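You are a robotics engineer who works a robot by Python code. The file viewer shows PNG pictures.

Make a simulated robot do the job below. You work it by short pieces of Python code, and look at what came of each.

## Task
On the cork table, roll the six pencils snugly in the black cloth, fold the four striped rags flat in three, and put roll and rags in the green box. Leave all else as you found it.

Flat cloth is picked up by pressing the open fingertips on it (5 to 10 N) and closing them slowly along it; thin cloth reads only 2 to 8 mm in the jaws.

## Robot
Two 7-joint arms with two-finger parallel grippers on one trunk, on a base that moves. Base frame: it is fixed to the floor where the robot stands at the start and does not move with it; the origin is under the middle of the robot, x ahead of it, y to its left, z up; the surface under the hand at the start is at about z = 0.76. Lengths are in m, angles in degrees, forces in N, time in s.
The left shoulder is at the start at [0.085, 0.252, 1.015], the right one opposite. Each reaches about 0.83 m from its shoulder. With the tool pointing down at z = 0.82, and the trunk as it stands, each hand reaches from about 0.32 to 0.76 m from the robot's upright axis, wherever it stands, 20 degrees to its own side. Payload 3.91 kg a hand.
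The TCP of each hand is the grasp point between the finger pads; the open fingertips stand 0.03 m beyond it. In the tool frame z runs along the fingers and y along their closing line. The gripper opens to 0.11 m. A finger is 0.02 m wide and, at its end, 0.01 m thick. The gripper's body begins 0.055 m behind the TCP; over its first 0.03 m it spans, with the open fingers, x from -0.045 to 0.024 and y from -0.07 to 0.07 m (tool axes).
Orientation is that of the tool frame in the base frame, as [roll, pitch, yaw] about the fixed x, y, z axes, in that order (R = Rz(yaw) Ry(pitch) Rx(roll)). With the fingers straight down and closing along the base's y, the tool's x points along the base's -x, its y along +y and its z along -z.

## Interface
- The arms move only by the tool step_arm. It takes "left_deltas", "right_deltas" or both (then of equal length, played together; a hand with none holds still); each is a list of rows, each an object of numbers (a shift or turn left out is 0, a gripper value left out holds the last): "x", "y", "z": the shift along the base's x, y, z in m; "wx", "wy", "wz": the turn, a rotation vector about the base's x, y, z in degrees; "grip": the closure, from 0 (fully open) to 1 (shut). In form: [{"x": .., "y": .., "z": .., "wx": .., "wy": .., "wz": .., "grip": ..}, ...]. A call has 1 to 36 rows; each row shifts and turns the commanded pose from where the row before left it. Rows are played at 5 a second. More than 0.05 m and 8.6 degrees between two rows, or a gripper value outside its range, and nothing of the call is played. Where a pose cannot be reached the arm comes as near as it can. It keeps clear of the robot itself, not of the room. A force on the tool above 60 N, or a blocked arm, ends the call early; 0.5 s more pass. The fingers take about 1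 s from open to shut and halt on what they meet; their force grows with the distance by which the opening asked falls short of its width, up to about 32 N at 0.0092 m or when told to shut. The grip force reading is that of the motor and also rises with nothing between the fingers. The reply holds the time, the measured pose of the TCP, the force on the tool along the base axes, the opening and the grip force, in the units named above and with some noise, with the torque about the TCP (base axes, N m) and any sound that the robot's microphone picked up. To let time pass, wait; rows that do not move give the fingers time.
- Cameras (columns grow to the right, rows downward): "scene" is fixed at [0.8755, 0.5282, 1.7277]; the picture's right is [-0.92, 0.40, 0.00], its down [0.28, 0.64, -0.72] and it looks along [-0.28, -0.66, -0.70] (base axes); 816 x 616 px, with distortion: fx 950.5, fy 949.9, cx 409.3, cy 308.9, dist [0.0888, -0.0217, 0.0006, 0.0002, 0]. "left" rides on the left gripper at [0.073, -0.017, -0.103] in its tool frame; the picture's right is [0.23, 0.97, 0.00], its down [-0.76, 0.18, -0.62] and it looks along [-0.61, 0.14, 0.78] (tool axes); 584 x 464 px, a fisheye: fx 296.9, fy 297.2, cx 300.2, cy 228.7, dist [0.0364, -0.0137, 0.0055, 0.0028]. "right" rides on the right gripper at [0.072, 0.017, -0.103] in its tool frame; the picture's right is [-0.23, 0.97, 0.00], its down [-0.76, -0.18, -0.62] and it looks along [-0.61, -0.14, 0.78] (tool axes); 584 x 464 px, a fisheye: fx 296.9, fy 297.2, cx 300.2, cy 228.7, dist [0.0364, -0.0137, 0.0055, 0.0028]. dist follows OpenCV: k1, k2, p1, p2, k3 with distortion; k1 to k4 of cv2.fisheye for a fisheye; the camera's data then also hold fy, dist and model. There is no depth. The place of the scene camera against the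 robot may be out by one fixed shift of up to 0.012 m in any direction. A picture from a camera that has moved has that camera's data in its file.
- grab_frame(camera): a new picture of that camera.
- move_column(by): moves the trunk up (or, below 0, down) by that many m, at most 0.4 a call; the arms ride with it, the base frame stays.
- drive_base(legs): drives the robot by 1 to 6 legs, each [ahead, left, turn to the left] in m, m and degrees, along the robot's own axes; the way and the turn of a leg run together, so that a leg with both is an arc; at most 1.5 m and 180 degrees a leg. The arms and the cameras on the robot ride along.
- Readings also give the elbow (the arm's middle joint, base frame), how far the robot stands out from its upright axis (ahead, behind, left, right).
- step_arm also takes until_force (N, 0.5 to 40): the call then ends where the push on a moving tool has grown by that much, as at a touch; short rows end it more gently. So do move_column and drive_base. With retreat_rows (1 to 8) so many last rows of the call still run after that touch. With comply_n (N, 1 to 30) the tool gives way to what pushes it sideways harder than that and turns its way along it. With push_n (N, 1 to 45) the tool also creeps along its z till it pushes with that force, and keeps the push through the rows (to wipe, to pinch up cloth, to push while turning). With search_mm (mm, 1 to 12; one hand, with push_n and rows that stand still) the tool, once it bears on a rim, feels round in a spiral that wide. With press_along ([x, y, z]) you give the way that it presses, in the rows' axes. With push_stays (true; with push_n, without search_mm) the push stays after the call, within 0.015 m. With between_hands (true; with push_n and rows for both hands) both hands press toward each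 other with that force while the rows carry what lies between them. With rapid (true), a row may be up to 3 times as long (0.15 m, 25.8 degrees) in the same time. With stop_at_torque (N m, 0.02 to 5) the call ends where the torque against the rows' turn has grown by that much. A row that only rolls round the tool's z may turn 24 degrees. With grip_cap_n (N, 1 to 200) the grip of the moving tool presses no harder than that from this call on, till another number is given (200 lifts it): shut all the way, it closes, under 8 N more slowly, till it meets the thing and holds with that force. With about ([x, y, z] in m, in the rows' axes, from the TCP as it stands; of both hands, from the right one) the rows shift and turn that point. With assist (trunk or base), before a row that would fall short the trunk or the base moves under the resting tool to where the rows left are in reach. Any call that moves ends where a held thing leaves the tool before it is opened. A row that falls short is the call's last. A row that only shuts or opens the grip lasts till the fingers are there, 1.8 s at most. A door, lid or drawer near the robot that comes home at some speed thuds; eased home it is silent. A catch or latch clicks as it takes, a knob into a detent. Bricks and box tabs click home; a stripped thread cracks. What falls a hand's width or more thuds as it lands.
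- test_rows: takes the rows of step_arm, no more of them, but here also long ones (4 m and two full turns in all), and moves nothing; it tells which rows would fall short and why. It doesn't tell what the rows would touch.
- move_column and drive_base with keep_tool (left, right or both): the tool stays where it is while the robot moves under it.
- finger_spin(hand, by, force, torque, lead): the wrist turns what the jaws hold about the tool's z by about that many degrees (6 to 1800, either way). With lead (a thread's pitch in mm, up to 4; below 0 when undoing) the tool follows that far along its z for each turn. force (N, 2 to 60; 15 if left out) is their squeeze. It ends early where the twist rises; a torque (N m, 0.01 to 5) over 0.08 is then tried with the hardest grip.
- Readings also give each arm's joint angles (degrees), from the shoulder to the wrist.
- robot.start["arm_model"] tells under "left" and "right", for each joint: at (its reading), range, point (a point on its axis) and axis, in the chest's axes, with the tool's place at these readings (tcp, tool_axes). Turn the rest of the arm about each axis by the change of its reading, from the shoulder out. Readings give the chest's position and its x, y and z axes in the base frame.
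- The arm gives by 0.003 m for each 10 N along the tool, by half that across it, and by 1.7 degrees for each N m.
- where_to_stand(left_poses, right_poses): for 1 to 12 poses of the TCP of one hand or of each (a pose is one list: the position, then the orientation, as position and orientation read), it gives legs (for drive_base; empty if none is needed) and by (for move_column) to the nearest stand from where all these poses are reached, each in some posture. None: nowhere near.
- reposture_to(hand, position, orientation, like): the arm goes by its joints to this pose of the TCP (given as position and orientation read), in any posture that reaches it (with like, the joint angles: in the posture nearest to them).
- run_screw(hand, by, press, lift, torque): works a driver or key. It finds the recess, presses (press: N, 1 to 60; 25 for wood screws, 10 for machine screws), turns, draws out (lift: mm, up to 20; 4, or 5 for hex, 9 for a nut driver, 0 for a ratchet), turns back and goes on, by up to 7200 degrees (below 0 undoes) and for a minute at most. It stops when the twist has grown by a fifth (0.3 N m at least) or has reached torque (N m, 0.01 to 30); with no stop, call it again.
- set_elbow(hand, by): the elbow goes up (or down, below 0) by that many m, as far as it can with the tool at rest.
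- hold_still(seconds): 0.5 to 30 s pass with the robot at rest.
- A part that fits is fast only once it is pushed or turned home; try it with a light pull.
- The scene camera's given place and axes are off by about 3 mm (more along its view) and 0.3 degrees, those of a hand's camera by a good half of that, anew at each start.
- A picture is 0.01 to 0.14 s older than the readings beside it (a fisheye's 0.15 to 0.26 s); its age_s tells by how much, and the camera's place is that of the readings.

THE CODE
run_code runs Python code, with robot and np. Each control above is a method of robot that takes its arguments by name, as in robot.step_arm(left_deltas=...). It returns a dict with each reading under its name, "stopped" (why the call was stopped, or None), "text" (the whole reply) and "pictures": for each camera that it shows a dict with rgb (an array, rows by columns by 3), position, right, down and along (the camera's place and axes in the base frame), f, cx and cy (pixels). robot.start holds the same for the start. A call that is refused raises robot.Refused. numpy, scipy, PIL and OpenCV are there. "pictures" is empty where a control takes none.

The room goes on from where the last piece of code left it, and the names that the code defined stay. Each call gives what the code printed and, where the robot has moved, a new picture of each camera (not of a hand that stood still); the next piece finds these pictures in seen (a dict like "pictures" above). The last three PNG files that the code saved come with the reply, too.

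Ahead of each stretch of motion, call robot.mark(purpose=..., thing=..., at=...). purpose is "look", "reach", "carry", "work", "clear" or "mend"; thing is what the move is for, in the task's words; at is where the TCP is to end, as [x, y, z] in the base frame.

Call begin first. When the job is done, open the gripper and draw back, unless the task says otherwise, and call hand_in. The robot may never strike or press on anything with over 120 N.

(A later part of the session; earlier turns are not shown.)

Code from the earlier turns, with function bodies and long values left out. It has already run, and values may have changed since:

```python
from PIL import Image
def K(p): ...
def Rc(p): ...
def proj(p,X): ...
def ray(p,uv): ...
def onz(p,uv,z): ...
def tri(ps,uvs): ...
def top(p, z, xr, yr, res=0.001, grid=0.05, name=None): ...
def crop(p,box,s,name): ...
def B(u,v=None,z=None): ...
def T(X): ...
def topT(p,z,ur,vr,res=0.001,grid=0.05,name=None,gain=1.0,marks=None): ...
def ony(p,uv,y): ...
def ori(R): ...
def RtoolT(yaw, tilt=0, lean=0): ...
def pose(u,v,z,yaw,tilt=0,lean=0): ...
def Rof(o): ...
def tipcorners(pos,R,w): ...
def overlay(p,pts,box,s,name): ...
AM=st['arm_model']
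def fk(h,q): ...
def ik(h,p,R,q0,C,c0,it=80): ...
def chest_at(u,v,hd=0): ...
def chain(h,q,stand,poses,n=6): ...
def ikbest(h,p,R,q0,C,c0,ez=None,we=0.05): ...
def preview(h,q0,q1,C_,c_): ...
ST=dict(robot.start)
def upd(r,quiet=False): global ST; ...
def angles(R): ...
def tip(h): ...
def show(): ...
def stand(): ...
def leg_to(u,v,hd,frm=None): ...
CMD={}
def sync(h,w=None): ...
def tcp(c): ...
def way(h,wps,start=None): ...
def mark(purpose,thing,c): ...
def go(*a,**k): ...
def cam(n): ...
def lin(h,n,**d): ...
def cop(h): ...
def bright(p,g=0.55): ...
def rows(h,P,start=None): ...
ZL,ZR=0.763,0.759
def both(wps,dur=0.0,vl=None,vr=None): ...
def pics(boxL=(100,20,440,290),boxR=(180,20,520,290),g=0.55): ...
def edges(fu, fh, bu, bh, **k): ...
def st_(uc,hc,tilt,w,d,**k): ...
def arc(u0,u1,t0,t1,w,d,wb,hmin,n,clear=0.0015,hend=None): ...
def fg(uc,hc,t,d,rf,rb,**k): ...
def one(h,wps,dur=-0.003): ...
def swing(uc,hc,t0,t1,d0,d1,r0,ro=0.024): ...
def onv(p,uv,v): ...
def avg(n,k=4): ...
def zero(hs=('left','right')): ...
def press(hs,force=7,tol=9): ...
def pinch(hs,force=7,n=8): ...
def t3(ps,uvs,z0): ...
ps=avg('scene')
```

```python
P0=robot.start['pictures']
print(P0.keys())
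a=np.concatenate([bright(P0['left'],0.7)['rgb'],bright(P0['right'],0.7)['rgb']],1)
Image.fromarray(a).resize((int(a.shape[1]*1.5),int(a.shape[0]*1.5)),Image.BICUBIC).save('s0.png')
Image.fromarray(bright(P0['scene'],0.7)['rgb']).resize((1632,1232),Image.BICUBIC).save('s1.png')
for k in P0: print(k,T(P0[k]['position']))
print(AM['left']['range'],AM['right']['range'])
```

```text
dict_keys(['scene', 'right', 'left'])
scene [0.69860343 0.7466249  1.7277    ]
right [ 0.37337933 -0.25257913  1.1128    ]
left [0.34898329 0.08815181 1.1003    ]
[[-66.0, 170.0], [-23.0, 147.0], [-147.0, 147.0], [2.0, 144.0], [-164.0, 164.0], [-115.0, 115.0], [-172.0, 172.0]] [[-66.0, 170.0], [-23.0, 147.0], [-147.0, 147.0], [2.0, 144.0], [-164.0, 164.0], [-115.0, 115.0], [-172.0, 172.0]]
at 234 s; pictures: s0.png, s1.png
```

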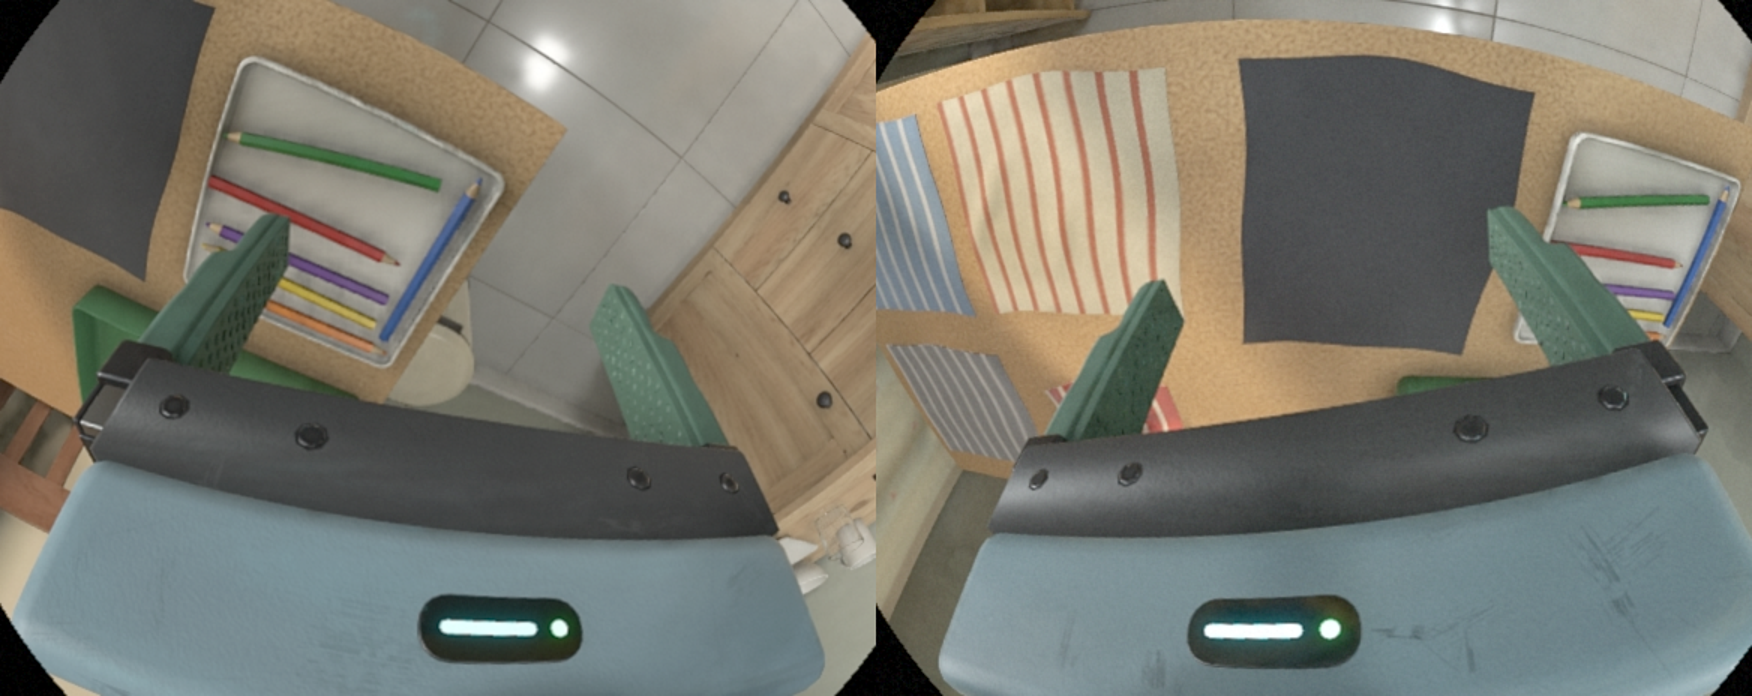

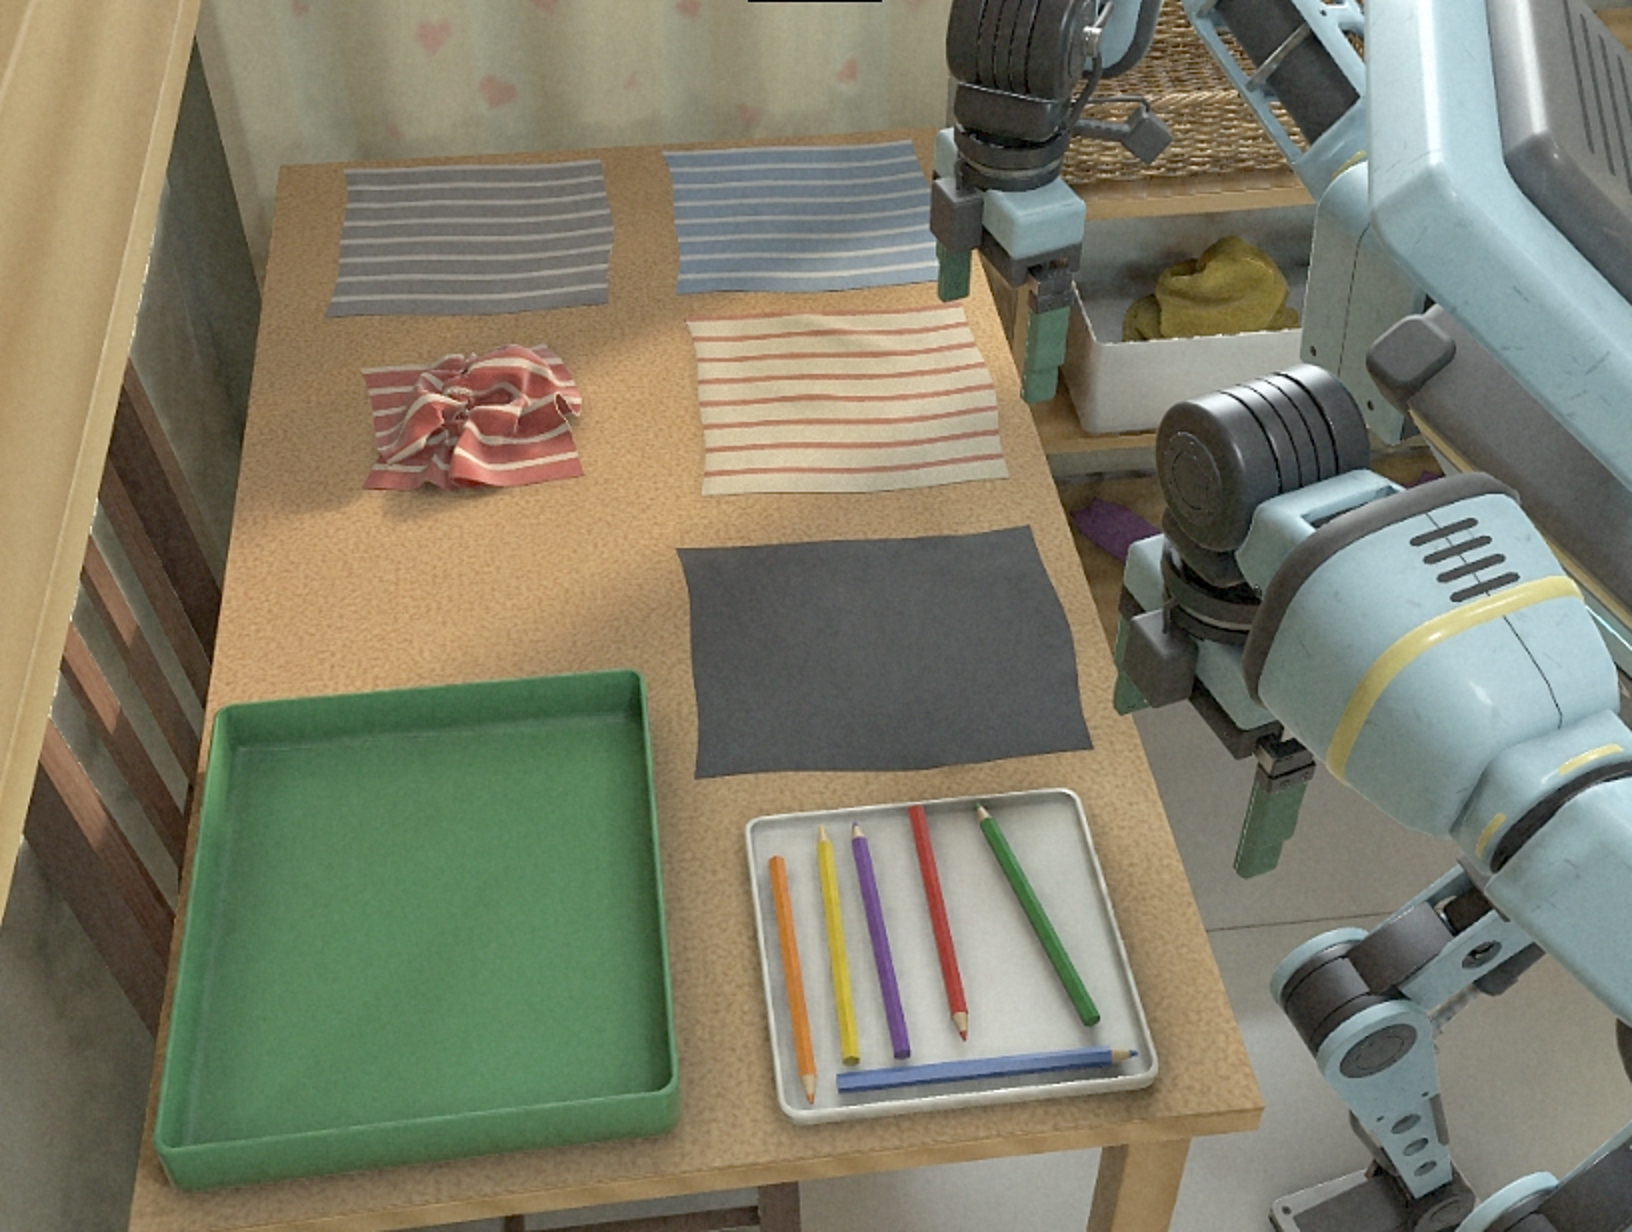

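```python
def az(p,uv):
    d=T(ray(p,uv)); return T(p['position'])[:2], d[:2]/np.linalg.norm(d[:2]), np.degrees(np.arctan2(d[1],d[0]))
for uv in ((98.5,20),(131,142),(115,80),(108,15),(134,95)): print('scene',uv,az(P0['scene'],uv)[2])
crop(bright(P0['right'],0.6),(0,220,120,464),5,'c.png')
crop(bright(ps,0.6),(80,0,200,160),7,'c2.png')
crop(bright(ps,0.6),(440,0,600,260),5,'c3.png')
for uv in ((59,313),(9,407),(35,360)): print('right',uv,az(P0['right'],uv)[2])
def isec(a,b):
    s=np.linalg.solve(np.c_[a[1],-b[1]],b[0]-a[0]); return a[0]+s[0]*a[1]
print(isec(az(P0['scene'],(115,80)),az(P0['right'],(35,360))))
```

```text
Traceback (most recent call last):
  File "code81", line 3, in <module>
    for uv in ((98.5,20),(131,142),(115,80),(108,15),(134,95)): print('scene',uv,az(P0['scene'],uv)[2])
                                                                                 ~~^^^^^^^^^^^^^^^^
  File "code81", line 2, in az
    d=T(ray(p,uv)); return T(p['position'])[:2], d[:2]/np.linalg.norm(d[:2]), np.degrees(np.arctan2(d[1],d[0]))
                                                                                                    ~^^^
IndexError: index 1 is out of bounds for axis 0 with size 1
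at 234 s; pictures: none, as the robot has not moved
```

```python
def az(p,uv):
    d=T(np.asarray(ray(p,uv)).reshape(3)); return T(p['position'])[:2], d[:2]/np.linalg.norm(d[:2]), np.degrees(np.arctan2(d[1],d[0]))
for uv in ((98.5,20),(131,142),(115,80),(108,15),(134,95)): print('scene',uv,az(P0['scene'],uv)[2])
crop(bright(P0['right'],0.6),(0,220,120,464),5,'c.png')
crop(bright(ps,0.6),(80,0,200,160),7,'c2.png')
crop(bright(ps,0.6),(440,0,600,260),5,'c3.png')
for uv in ((59,313),(9,407),(35,360)): print('right',uv,az(P0['right'],uv)[2])
def isec(a,b):
    s=np.linalg.solve(np.c_[a[1],-b[1]],b[0]-a[0]); return a[0]+s[0]*a[1]
print(isec(az(P0['scene'],(115,80)),az(P0['right'],(35,360))))
```

```text
scene (98.5, 20) -78.42641884248852
scene (131, 142) -78.51400670363508
scene (115, 80) -78.49374365681678
scene (108, 15) -79.03601340756953
scene (134, 95) -79.4157841800468
right (59, 313) -46.795961426020654
right (9, 407) -47.29840758598436
right (35, 360) -46.68258038353348
[ 1.04755307 -0.96755929]
at 234 s; pictures: c.png, c2.png, c3.png
```

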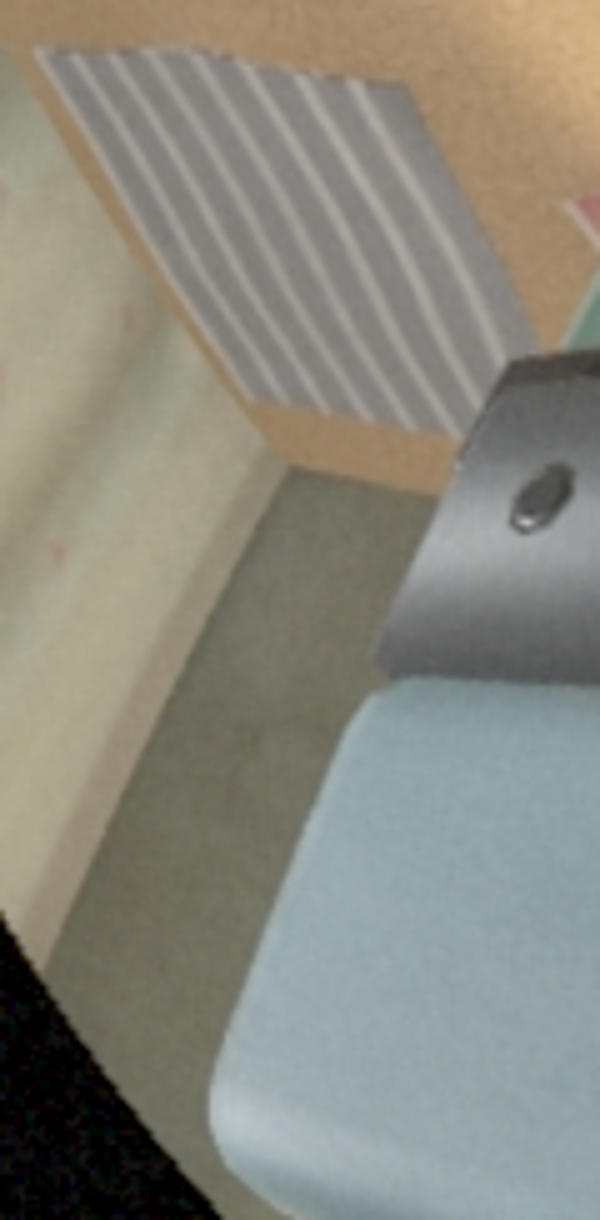

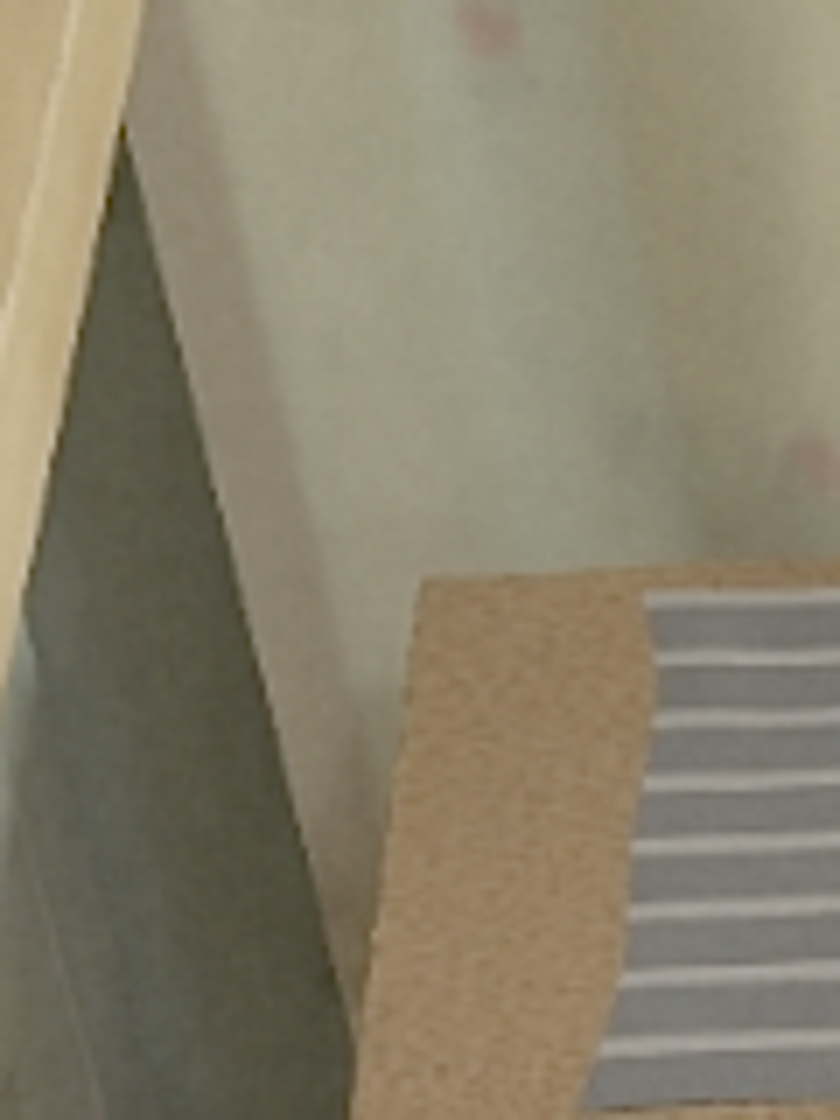

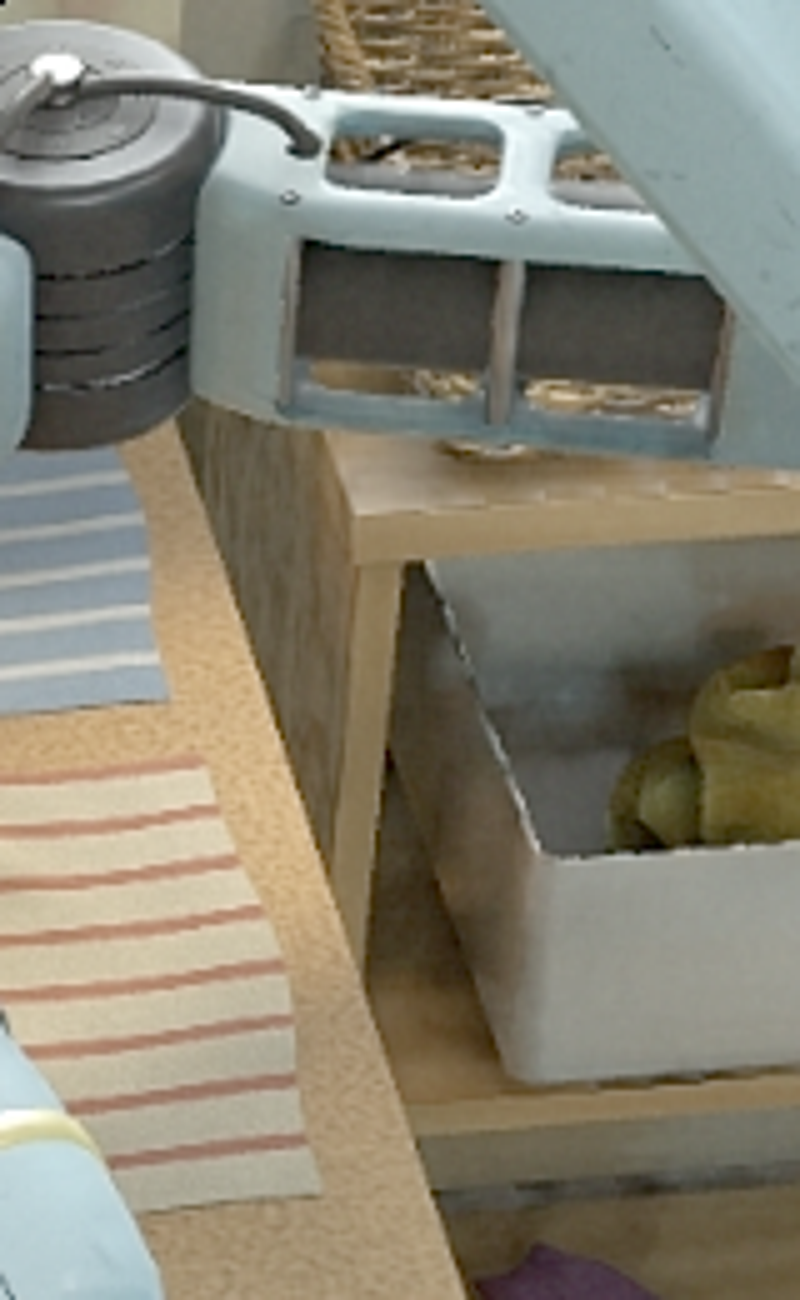

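```python
crop(bright(P0['right'],0.6),(0,0,200,80),7,'c.png')
for uv in ((511,104),(509,150),(507,190)): print(az(ps,uv)[2])
print('floor pt',T(onz(P0['right'],(141,10),0.0)))
for uv in ((141,10),(100,18),(60,28),(30,35)): print(uv,az(P0['right'],uv)[2], isec(az(ps,(509,150)),az(P0['right'],uv)))
for v in (-0.6,-0.65,-0.7,-0.75,-0.82):
    print(v,[np.round(T(onv(ps,uv,v)),3) for uv in ((511,103),(600,97),(520,226),(600,220))])
crop(bright(ps,0.6),(470,0,816,420),3,'c3.png')
```

```text
-104.61919937182901
-104.76750397734995
-104.88558425005742
floor pt [[ 0.26737043 -0.82820187  0.        ]]
(141, 10) -100.43488855511987 [ 0.23004381 -1.03088348]
(100, 18) -98.23165696541295 [ 0.29817579 -0.77242081]
(60, 28) -96.78579882732035 [ 0.32250475 -0.68012747]
(30, 35) -96.39382362037696 [ 0.32766047 -0.66056893]
-0.6 [array([[ 0.498, -0.483,  0.862]]), array([[ 0.351, -0.524,  0.86 ]]), array([[ 0.461, -0.493,  0.594]]), array([[ 0.313, -0.535,  0.592]])]
-0.65 [array([[ 0.499, -0.534,  0.83 ]]), array([[ 0.347, -0.577,  0.828]]), array([[ 0.461, -0.545,  0.552]]), array([[ 0.307, -0.589,  0.549]])]
-0.7 [array([[ 0.5  , -0.586,  0.798]]), array([[ 0.343, -0.631,  0.796]]), array([[ 0.461, -0.597,  0.51 ]]), array([[ 0.302, -0.642,  0.507]])]
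-0.75 [array([[ 0.501, -0.638,  0.766]]), array([[ 0.338, -0.684,  0.763]]), array([[ 0.46 , -0.649,  0.468]]), array([[ 0.296, -0.696,  0.465]])]
-0.82 [array([[ 0.502, -0.71 ,  0.721]]), array([[ 0.332, -0.758,  0.718]]), array([[ 0.46 , -0.722,  0.409]]), array([[ 0.288, -0.771,  0.406]])]
at 234 s; pictures: c.png, c3.png
```

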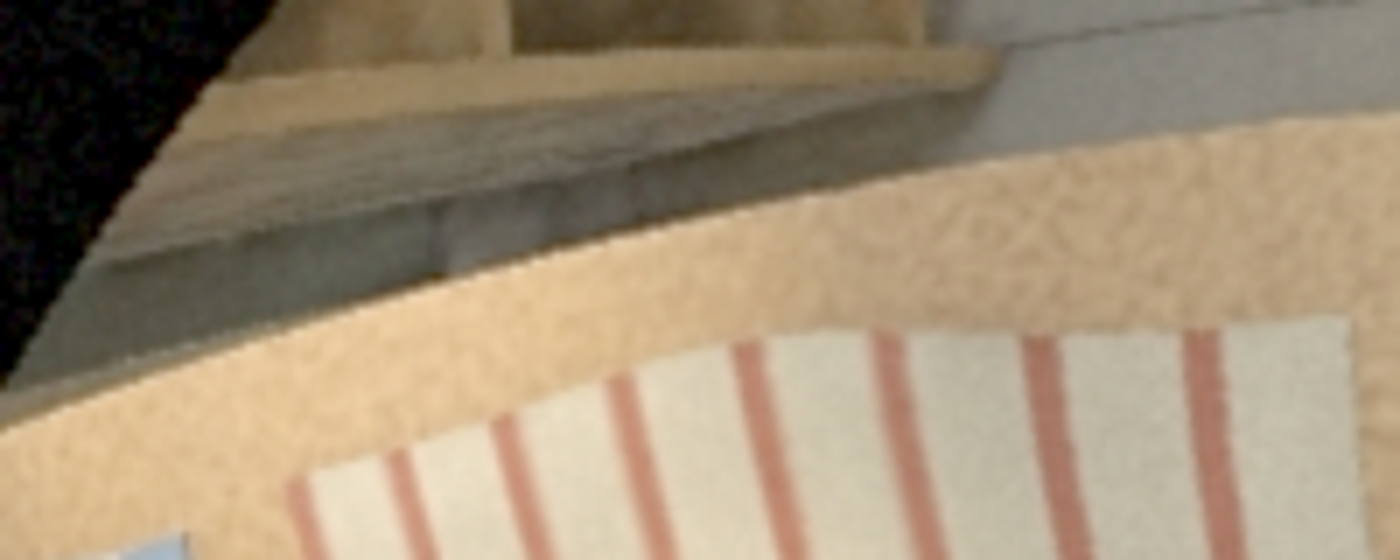

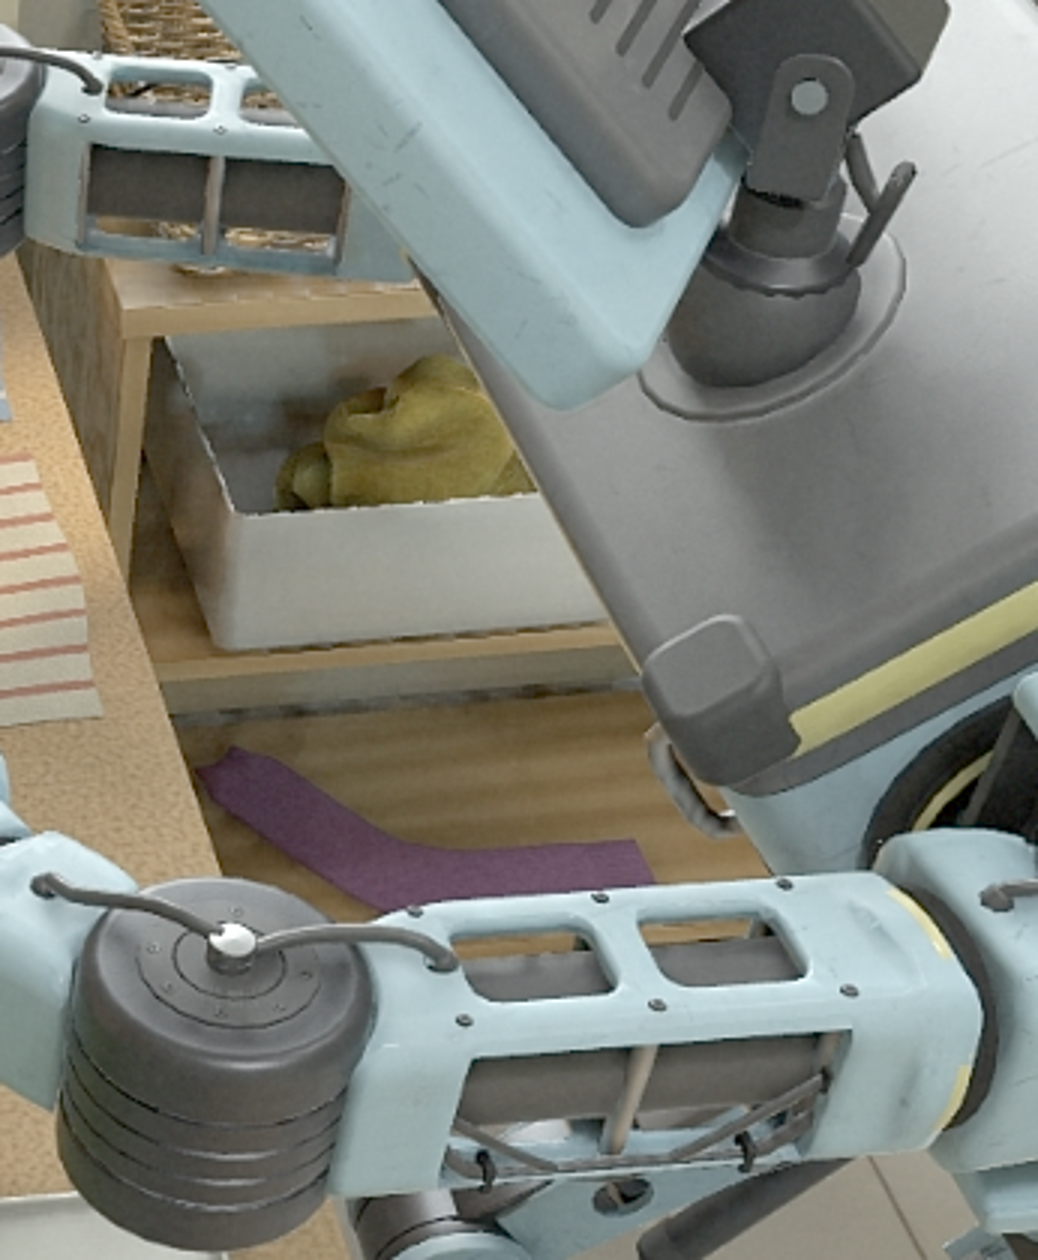

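```python
QL=np.array(ST['left_joint angles']); QR=np.array(ST['right_joint angles'])
def chk(st,h,u,v,z,tilt=0,yaw=None,lean=0,ez=1.04):
    Cc,cc=chest_at(*st); yaw=yaw if yaw is not None else (90 if h=='left' else -90)
    p,R=tcp(np.array([u,v,z,yaw,tilt,lean,0]))
    q,e,el,m=ikbest(h,p,R,QL if h=='left' else QR,Cc,cc,ez=ez)
    return q,e,T(el),m
def rep(st,poses,vl,vr):
    out=[];ok=99;ev=0;emin=9
    for (u,z,t) in poses:
        for h,v in (('left',vl),('right',vr)):
            q,e,el,m=chk(st,h,u,v,z,t); ok=min(ok,m if e<0.001 else -e*1000); emin=min(emin,q[3]/10)
            if h=='right' and el[1]<ev: ev=el[1]; eu=el[0]
    return round(ok,1),round(emin*10),round(eu,2),round(ev,2)
near=[(0.472,0.763,0),(0.598,0.767,20),(0.635,0.77,0)]
near2=[(0.55,0.763,0),(0.42,0.767,-25),(0.385,0.77,0)]
far=[(0.853,0.763,0),(0.72,0.767,-30),(0.68,0.77,0)]
for su in (0.0,0.06,0.12):
  for sv in (-0.35,-0.45):
    for hd in (-15,-25,-35):
        st=(su,sv,hd); print(st,'cream',rep(st,near,-0.44,-0.57),'blue',rep(st,near,-0.71,-0.83))
```

```text
(0.0, -0.35, -15) cream (np.float64(-14.1), 11, np.float64(0.29), np.float64(-0.81)) blue (np.float64(-122.1), 11, np.float64(0.18), np.float64(-0.91))
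(0.0, -0.35, -25) cream (np.float64(-53.4), 11, np.float64(0.26), np.float64(-0.79)) blue (np.float64(-81.9), 11, np.float64(0.17), np.float64(-0.88))
(0.0, -0.35, -35) cream (np.float64(-98.2), 28, np.float64(0.23), np.float64(-0.75)) blue (np.float64(-118.5), 11, np.float64(0.17), np.float64(-0.84))
(0.0, -0.45, -15) cream (np.float64(-26.3), 11, np.float64(0.33), np.float64(-0.84)) blue (np.float64(-60.6), 11, np.float64(0.21), np.float64(-0.99))
(0.0, -0.45, -25) cream (np.float64(-70.1), 26, np.float64(0.29), np.float64(-0.81)) blue (np.float64(-60.2), 11, np.float64(0.2), np.float64(-0.96))
(0.0, -0.45, -35) cream (np.float64(-122.2), 40, np.float64(0.25), np.float64(-0.78)) blue (np.float64(-99.4), 11, np.float64(0.18), np.float64(-0.92))
(0.06, -0.35, -15) cream (np.float64(20.9), 53, np.float64(0.33), np.float64(-0.84)) blue (np.float64(-92.6), 25, np.float64(0.18), np.float64(-0.93))
(0.06, -0.35, -25) cream (np.float64(-2.5), 12, np.float64(0.29), np.float64(-0.82)) blue (np.float64(-49.5), 11, np.float64(0.18), np.float64(-0.91))
(0.06, -0.35, -35) cream (np.float64(-48.3), 29, np.float64(0.26), np.float64(-0.79)) blue (np.float64(-70.1), 11, np.float64(0.17), np.float64(-0.88))
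(0.06, -0.45, -15) cream (np.float64(14.6), 44, np.float64(0.38), np.float64(-0.86)) blue (np.float64(-24.8), 16, np.float64(0.23), np.float64(-1.01))
(0.06, -0.45, -25) cream (np.float64(-22.4), 29, np.float64(0.34), np.float64(-0.84)) blue (np.float64(-9.9), 11, np.float64(0.21), np.float64(-0.99))
(0.06, -0.45, -35) cream (np.float64(-75.9), 43, np.float64(0.3), np.float64(-0.82)) blue (np.float64(-49.3), 11, np.float64(0.2), np.float64(-0.96))
(0.12, -0.35, -15) cream (np.float64(17.0), 76, np.float64(0.37), np.float64(-0.86)) blue (np.float64(-68.3), 33, np.float64(0.19), np.float64(-0.95))
(0.12, -0.35, -25) cream (np.float64(15.0), 59, np.float64(0.33), np.float64(-0.84)) blue (np.float64(-20.6), 17, np.float64(0.18), np.float64(-0.93))
(0.12, -0.35, -35) cream (np.float64(0.4), 33, np.float64(0.3), np.float64(-0.82)) blue (np.float64(-21.9), 11, np.float64(0.18), np.float64(-0.91))
(0.12, -0.45, -15) cream (np.float64(8.0), 71, np.float64(0.43), np.float64(-0.87)) blue (np.float64(3.8), 33, np.float64(0.24), np.float64(-1.03))
(0.12, -0.45, -25) cream (np.float64(-4.6), 52, np.float64(0.39), np.float64(-0.86)) blue (np.float64(20.2), 55, np.float64(0.23), np.float64(-1.02))
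(0.12, -0.45, -35) cream (np.float64(-43.4), 48, np.float64(0.35), np.float64(-0.85)) blue (np.float64(7.5), 18, np.float64(0.21), np.float64(-0.99))
at 234 s; pictures: none, as the robot has not moved
```

```python
far2=[(0.772,0.763,0),(0.90,0.767,5),(0.93,0.77,0)]
redp=[(0.89,0.763,0),(0.72,0.763,0),(0.8,1.0,0)]
for su in (0.16,0.21,0.26):
  for sv in (-0.40,-0.47):
    for hd in (-10,-20,-30):
        st=(su,sv,hd); print(st,'gray',rep(st,far,-0.715,-0.835),'gray away',rep(st,far2,-0.715,-0.835),'red',rep(st,redp,-0.41,-0.61))
print(robot.where_to_stand(left_poses=[pose(0.853,-0.715,0.793,90)],right_poses=[pose(0.853,-0.835,0.793,-90)])['text'])
print(AM['left']['point'] if 'point' in AM['left'] else AM['left'].keys())
```

```text
(0.16, -0.4, -10) gray (np.float64(-126.3), 11, np.float64(0.33), np.float64(-0.97)) gray away (np.float64(-172.5), 11, np.float64(0.47), np.float64(-0.86)) red (np.float64(-42.4), 11, np.float64(0.5), np.float64(-0.82))
(0.16, -0.4, -20) gray (np.float64(-84.9), 11, np.float64(0.33), np.float64(-0.95)) gray away (np.float64(-132.7), 11, np.float64(0.47), np.float64(-0.77)) red (np.float64(-81.6), 11, np.float64(0.47), np.float64(-0.78))
(0.16, -0.4, -30) gray (np.float64(-104.6), 11, np.float64(0.32), np.float64(-0.92)) gray away (np.float64(-168.5), 11, np.float64(0.43), np.float64(-0.75)) red (np.float64(-122.7), 19, np.float64(0.44), np.float64(-0.73))
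(0.16, -0.47, -10) gray (np.float64(-84.0), 11, np.float64(0.37), np.float64(-1.02)) gray away (np.float64(-134.7), 11, np.float64(0.48), np.float64(-0.92)) red (np.float64(-49.9), 11, np.float64(0.52), np.float64(-0.84))
(0.16, -0.47, -20) gray (np.float64(-54.4), 11, np.float64(0.36), np.float64(-1.0)) gray away (np.float64(-118.9), 11, np.float64(0.47), np.float64(-0.86)) red (np.float64(-89.1), 13, np.float64(0.48), np.float64(-0.8))
(0.16, -0.47, -30) gray (np.float64(-93.7), 11, np.float64(0.34), np.float64(-0.97)) gray away (np.float64(-158.5), 11, np.float64(0.44), np.float64(-0.78)) red (np.float64(-135.1), 28, np.float64(0.44), np.float64(-0.74))
(0.21, -0.4, -10) gray (np.float64(-99.4), 26, np.float64(0.34), np.float64(-0.98)) gray away (np.float64(-141.7), 11, np.float64(0.48), np.float64(-0.91)) red (np.float64(12.3), 14, np.float64(0.53), np.float64(-0.85))
(0.21, -0.4, -20) gray (np.float64(-55.6), 11, np.float64(0.34), np.float64(-0.97)) gray away (np.float64(-101.2), 11, np.float64(0.47), np.float64(-0.87)) red (np.float64(-39.4), 11, np.float64(0.5), np.float64(-0.82))
(0.21, -0.4, -30) gray (np.float64(-63.4), 11, np.float64(0.33), np.float64(-0.95)) gray away (np.float64(-126.8), 11, np.float64(0.47), np.float64(-0.78)) red (np.float64(-80.6), 20, np.float64(0.47), np.float64(-0.78))
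(0.21, -0.47, -10) gray (np.float64(-53.7), 20, np.float64(0.38), np.float64(-1.04)) gray away (np.float64(-101.1), 11, np.float64(0.49), np.float64(-0.96)) red (np.float64(-8.3), 11, np.float64(0.56), np.float64(-0.87))
(0.21, -0.47, -20) gray (np.float64(-13.3), 11, np.float64(0.37), np.float64(-1.02)) gray away (np.float64(-76.8), 11, np.float64(0.48), np.float64(-0.92)) red (np.float64(-47.6), 15, np.float64(0.52), np.float64(-0.84))
(0.21, -0.47, -30) gray (np.float64(-51.8), 11, np.float64(0.35), np.float64(-1.0)) gray away (np.float64(-116.2), 11, np.float64(0.47), np.float64(-0.86)) red (np.float64(-94.5), 30, np.float64(0.48), np.float64(-0.81))
(0.26, -0.4, -10) gray (np.float64(-75.9), 32, np.float64(0.35), np.float64(-0.99)) gray away (np.float64(-113.3), 11, np.float64(0.48), np.float64(-0.94)) red (np.float64(14.4), 56, np.float64(0.56), np.float64(-0.87))
(0.26, -0.4, -20) gray (np.float64(-28.5), 16, np.float64(0.34), np.float64(-0.99)) gray away (np.float64(-71.0), 11, np.float64(0.48), np.float64(-0.91)) red (np.float64(8.7), 22, np.float64(0.53), np.float64(-0.85))
(0.26, -0.4, -30) gray (np.float64(-22.5), 11, np.float64(0.34), np.float64(-0.97)) gray away (np.float64(-85.4), 11, np.float64(0.47), np.float64(-0.87)) red (np.float64(-38.8), 22, np.float64(0.5), np.float64(-0.82))
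(0.26, -0.47, -10) gray (np.float64(-26.6), 26, np.float64(0.4), np.float64(-1.05)) gray away (np.float64(-69.5), 17, np.float64(0.51), np.float64(-0.99)) red (np.float64(13.4), 51, np.float64(0.6), np.float64(-0.89))
(0.26, -0.47, -20) gray (np.float64(14.9), 39, np.float64(0.39), np.float64(-1.04)) gray away (np.float64(-34.9), 11, np.float64(0.5), np.float64(-0.97)) red (np.float64(-6.5), 17, np.float64(0.56), np.float64(-0.87))
(0.26, -0.47, -30) gray (np.float64(-10.0), 11, np.float64(0.37), np.float64(-1.02)) gray away (np.float64(-74.1), 11, np.float64(0.48), np.float64(-0.92)) red (np.float64(-54.5), 33, np.float64(0.52), np.float64(-0.84))
legs: None
by: None
[[0.02, 0.182, 0.0], [0.02, 0.252, 0.0], [0.074, 0.2773, 0.0801], [0.2015, 0.3076, 0.275], [0.2142, 0.2129, 0.3129], [0.2065, 0.0059, 0.3402], [0.2381, 0.0061, 0.2952]]
at 234 s; pictures: scene
```

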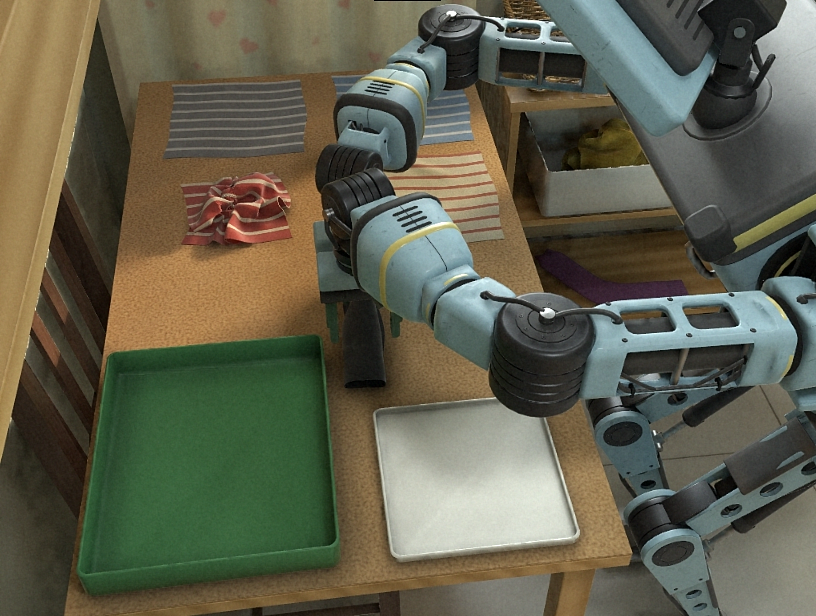

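```python
us=np.arange(0.24,0.74,0.04); vs=np.arange(0.32,-0.50,-0.08)
print('      ',' '.join('%9.2f'%v for v in vs))
for u in us[::-1]:
    row=[]
    for v in vs:
        q,e,el,m=chk((0,0,0),'right',u,v,0.763,0)
        row.append('    .    ' if e>0.001 else '%2d/%3d/%2d'%(m,q[3],-el[1]*100))
    print('%5.2f '%u,' '.join(row))
```

```text
0.32      0.24      0.16      0.08     -0.00     -0.08     -0.16     -0.24     -0.32     -0.40     -0.48
 0.72      .         .         .         .         .         .     13/ 15/21 25/ 27/29 20/ 22/31     .         .    
 0.68      .         .         .         .         .     26/ 41/24 32/ 51/31 33/ 54/36 32/ 52/40 32/ 45/41 22/ 24/40
 0.64      .         .         .         .     20/ 47/21 33/ 60/28 34/ 68/35 33/ 70/40 33/ 69/44 32/ 63/46 32/ 52/47
 0.60      .         .         .     11/ 45/15 27/ 64/24 34/ 75/31 34/ 81/38 33/ 83/43 33/ 82/47 32/ 77/49 32/ 68/51
 0.56      .         .         .     17/ 61/18 31/ 76/27 34/ 86/34 34/ 92/40 33/ 95/45 32/ 93/49 32/ 89/52 31/ 80/53
 0.52      .         .      4/ 52/11 20/ 73/20 33/ 87/28 34/ 97/35 34/102/42 33/105/47 32/104/51 31/ 99/54 30/ 90/55
 0.48      .         .      7/ 65/13 22/ 83/21 35/ 96/29 35/106/37 31/112/44 29/114/49 30/113/53 30/108/55 30/100/57
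 0.44      .         .      9/ 74/14 23/ 92/22 35/105/30 29/114/38 23/120/45 20/123/51 21/122/54 26/117/57 29/108/57
 0.40      .         .      9/ 82/14 23/ 99/22 31/112/30 21/122/38 14/129/45 12/131/52 13/130/56 19/124/57 27/116/58
 0.36      .         .      9/ 89/14 22/106/21 24/119/29 14/129/38  7/136/46  4/139/53  5/138/57 11/132/58 20/123/58
 0.32      .         .      7/ 95/13 20/112/20 18/125/28  7/136/37     .         .         .      4/139/58 14/129/57
 0.28      .         .      5/100/12 18/116/19 12/131/27  1/142/35     .         .         .         .      9/134/57
 0.24      .         .      3/104/11 14/121/17  8/135/24     .         .         .         .         .      4/139/55
at 234 s; pictures: none, as the robot has not moved
```

```python
topT(P0['scene'],0.763,(0.35,0.97),(-0.95,-0.33),0.0005,grid=0.05,name='top.png')
stB=(0.08,-0.31,-20)
for nm,poses,vl,vr in (('cream pinch',[(0.47,0.763,0),(0.50,0.93,0)],-0.443,-0.567),('cream lay',[(0.53,0.92,0),(0.455,0.83,0),(0.53,0.767,20),(0.565,0.77,0)],-0.30,-0.424),('blue',[(0.47,0.763,0),(0.46,0.83,0),(0.53,0.767,20),(0.565,0.77,0)],-0.555,-0.679)):
    print(nm,rep(stB,poses,vl,vr))
print('slide',chk(stB,'right',0.51,-0.68,0.763))
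```

```text
cream pinch (np.float64(20.0), 90, np.float64(0.3), np.float64(-0.82))
cream lay (np.float64(6.7), 72, np.float64(0.37), np.float64(-0.72))
blue (np.float64(20.3), 62, np.float64(0.22), np.float64(-0.87))
slide (array([ 129.54308762,   41.26054544, -101.53070534,  102.0069678 ,   91.64829703,  -80.98617292,  -49.72425343]), np.float64(1.5127849197351293e-06), array([ 0.25902341, -0.85331723,  1.03027422]), np.float64(34.01382707924023))
at 234 s; pictures: top.png
```

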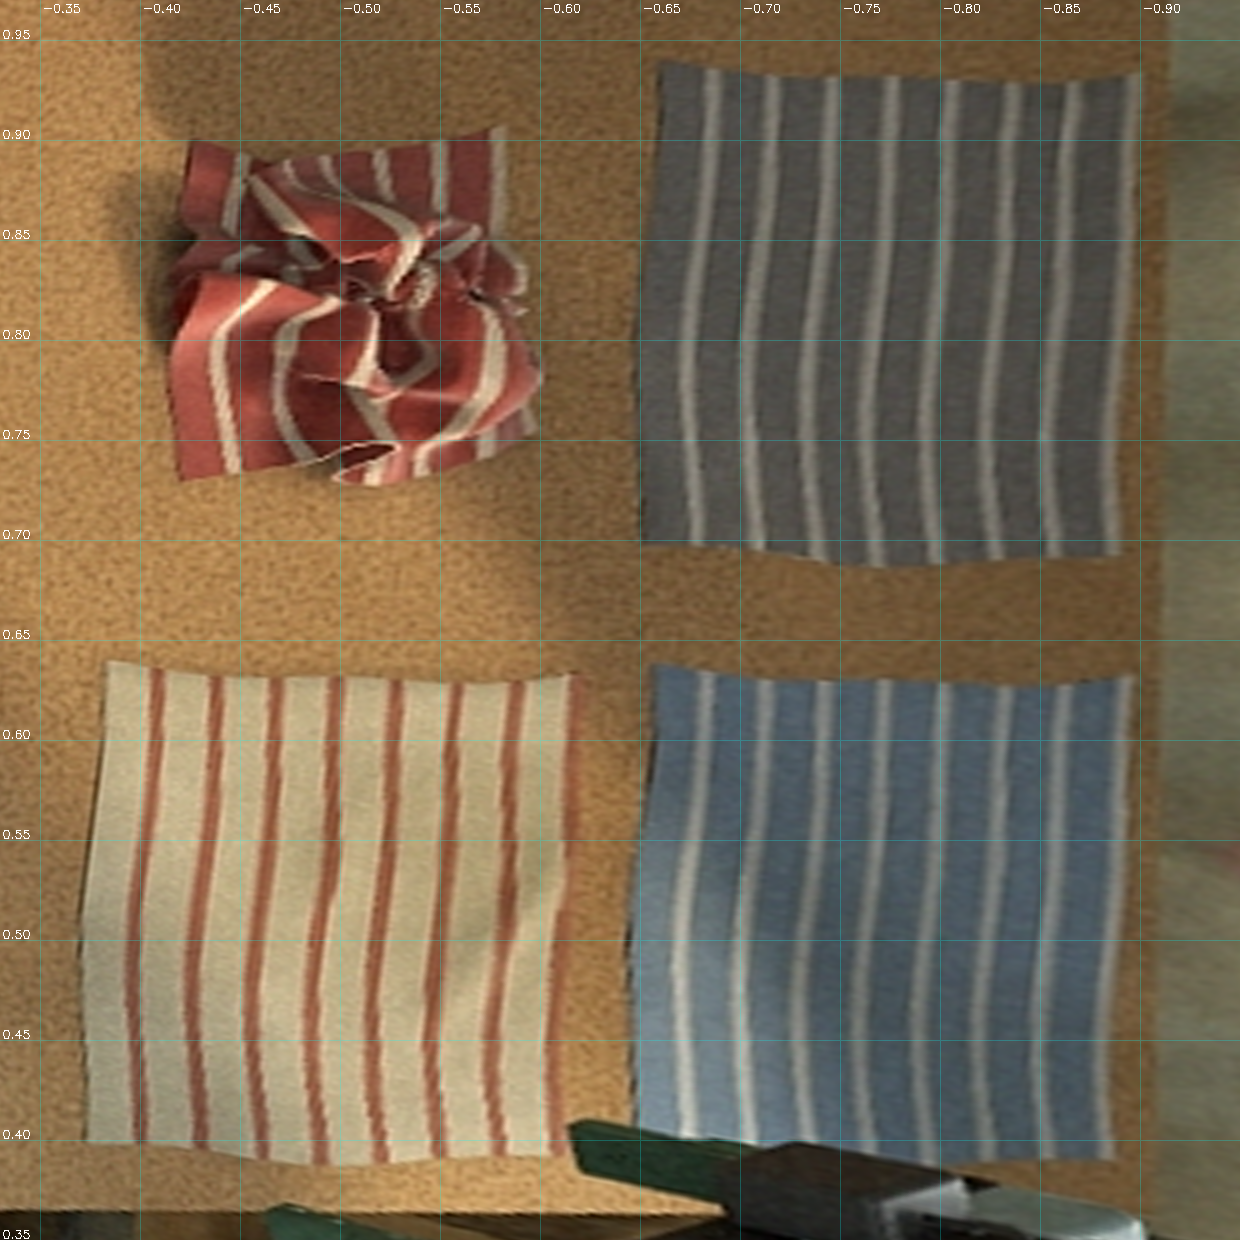

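```python
def pre(st,u,v,yaw):
    # the pose, at the present stand, that becomes (u,v,yaw) once the base stands at st
    u0,v0,h0=stand(); a=np.radians(h0-st[2]); Rz=np.array([[np.cos(a),-np.sin(a)],[np.sin(a),np.cos(a)]])
    p=np.array([u0,v0])+Rz@np.array([u-st[0],v-st[1]]); return dict(u=p[0],v=p[1],yaw=yaw+h0-st[2])
def drive(st,m,at=None,**kw):
    robot.mark(purpose=m[0],thing=m[1],at=[round(float(a),4) for a in B(*at)])
    r=robot.drive_base(legs=[leg_to(*st)],**kw); upd(r,quiet=True); print('stopped',r['stopped'],'stand',np.round(stand(),3))
    for h in ('left','right'): sync(h)
    return r
stB=(0.065,-0.30,-19)
pl=pre(stB,0.466,-0.427,90); pr=pre(stB,0.463,-0.557,-90); print(pl,pr,leg_to(*stB))
L=[dict(n=2),dict(dz=0.005,du=-0.01,n=2),dict(**pl,z=ZL+0.06,w=0.034,n=6)]
R=[dict(dz=0.006,w=0.040,n=2),dict(z=ZR+0.045,tilt=0,n=2),dict(**pr,z=ZR+0.06,w=0.034,n=6)]
go(L=L,R=R,test=True)
go(L=L,R=R,m=('clear','pencil roll'))
ps=avg('scene'); crop(bright(ps,0.6),(290,240,450,400),6,'c.png')
topT(ps,0.772,(0.55,0.72),(-0.37,-0.04),0.0003,grid=0.01,name='top.png',gain=1.6)
```

```text
{'u': np.float64(0.4837522769005814), 'v': np.float64(-0.1387982843974331), 'yaw': 109.4} {'u': np.float64(0.5241035560716201), 'v': np.float64(-0.2624137133262724), 'yaw': -70.6} [0.02564907865881256, -0.14628051085769797, -19.4]
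every row is in reach
 t=236.4 left tip [ 0.4831 -0.1378  0.823 ] err [-0.7  0.9  0. ] ang [109.2  -0.5   0.4] w 0.0341 gf 0.1 F [-0.6 -0.2 -0.1] q [131  16 -91 111  95 -89  23]
 t=236.4 right tip [ 0.524  -0.2626  0.819 ] err [-0.2 -0.2  0. ] ang [-70.8   0.    0.4] w 0.0346 gf 0.0 F [ 0.1 -0.1  0. ] q [132  34 -93 114  95 -88 -29]
at 236 s; pictures: scene, right, left, c.png, top.png
```

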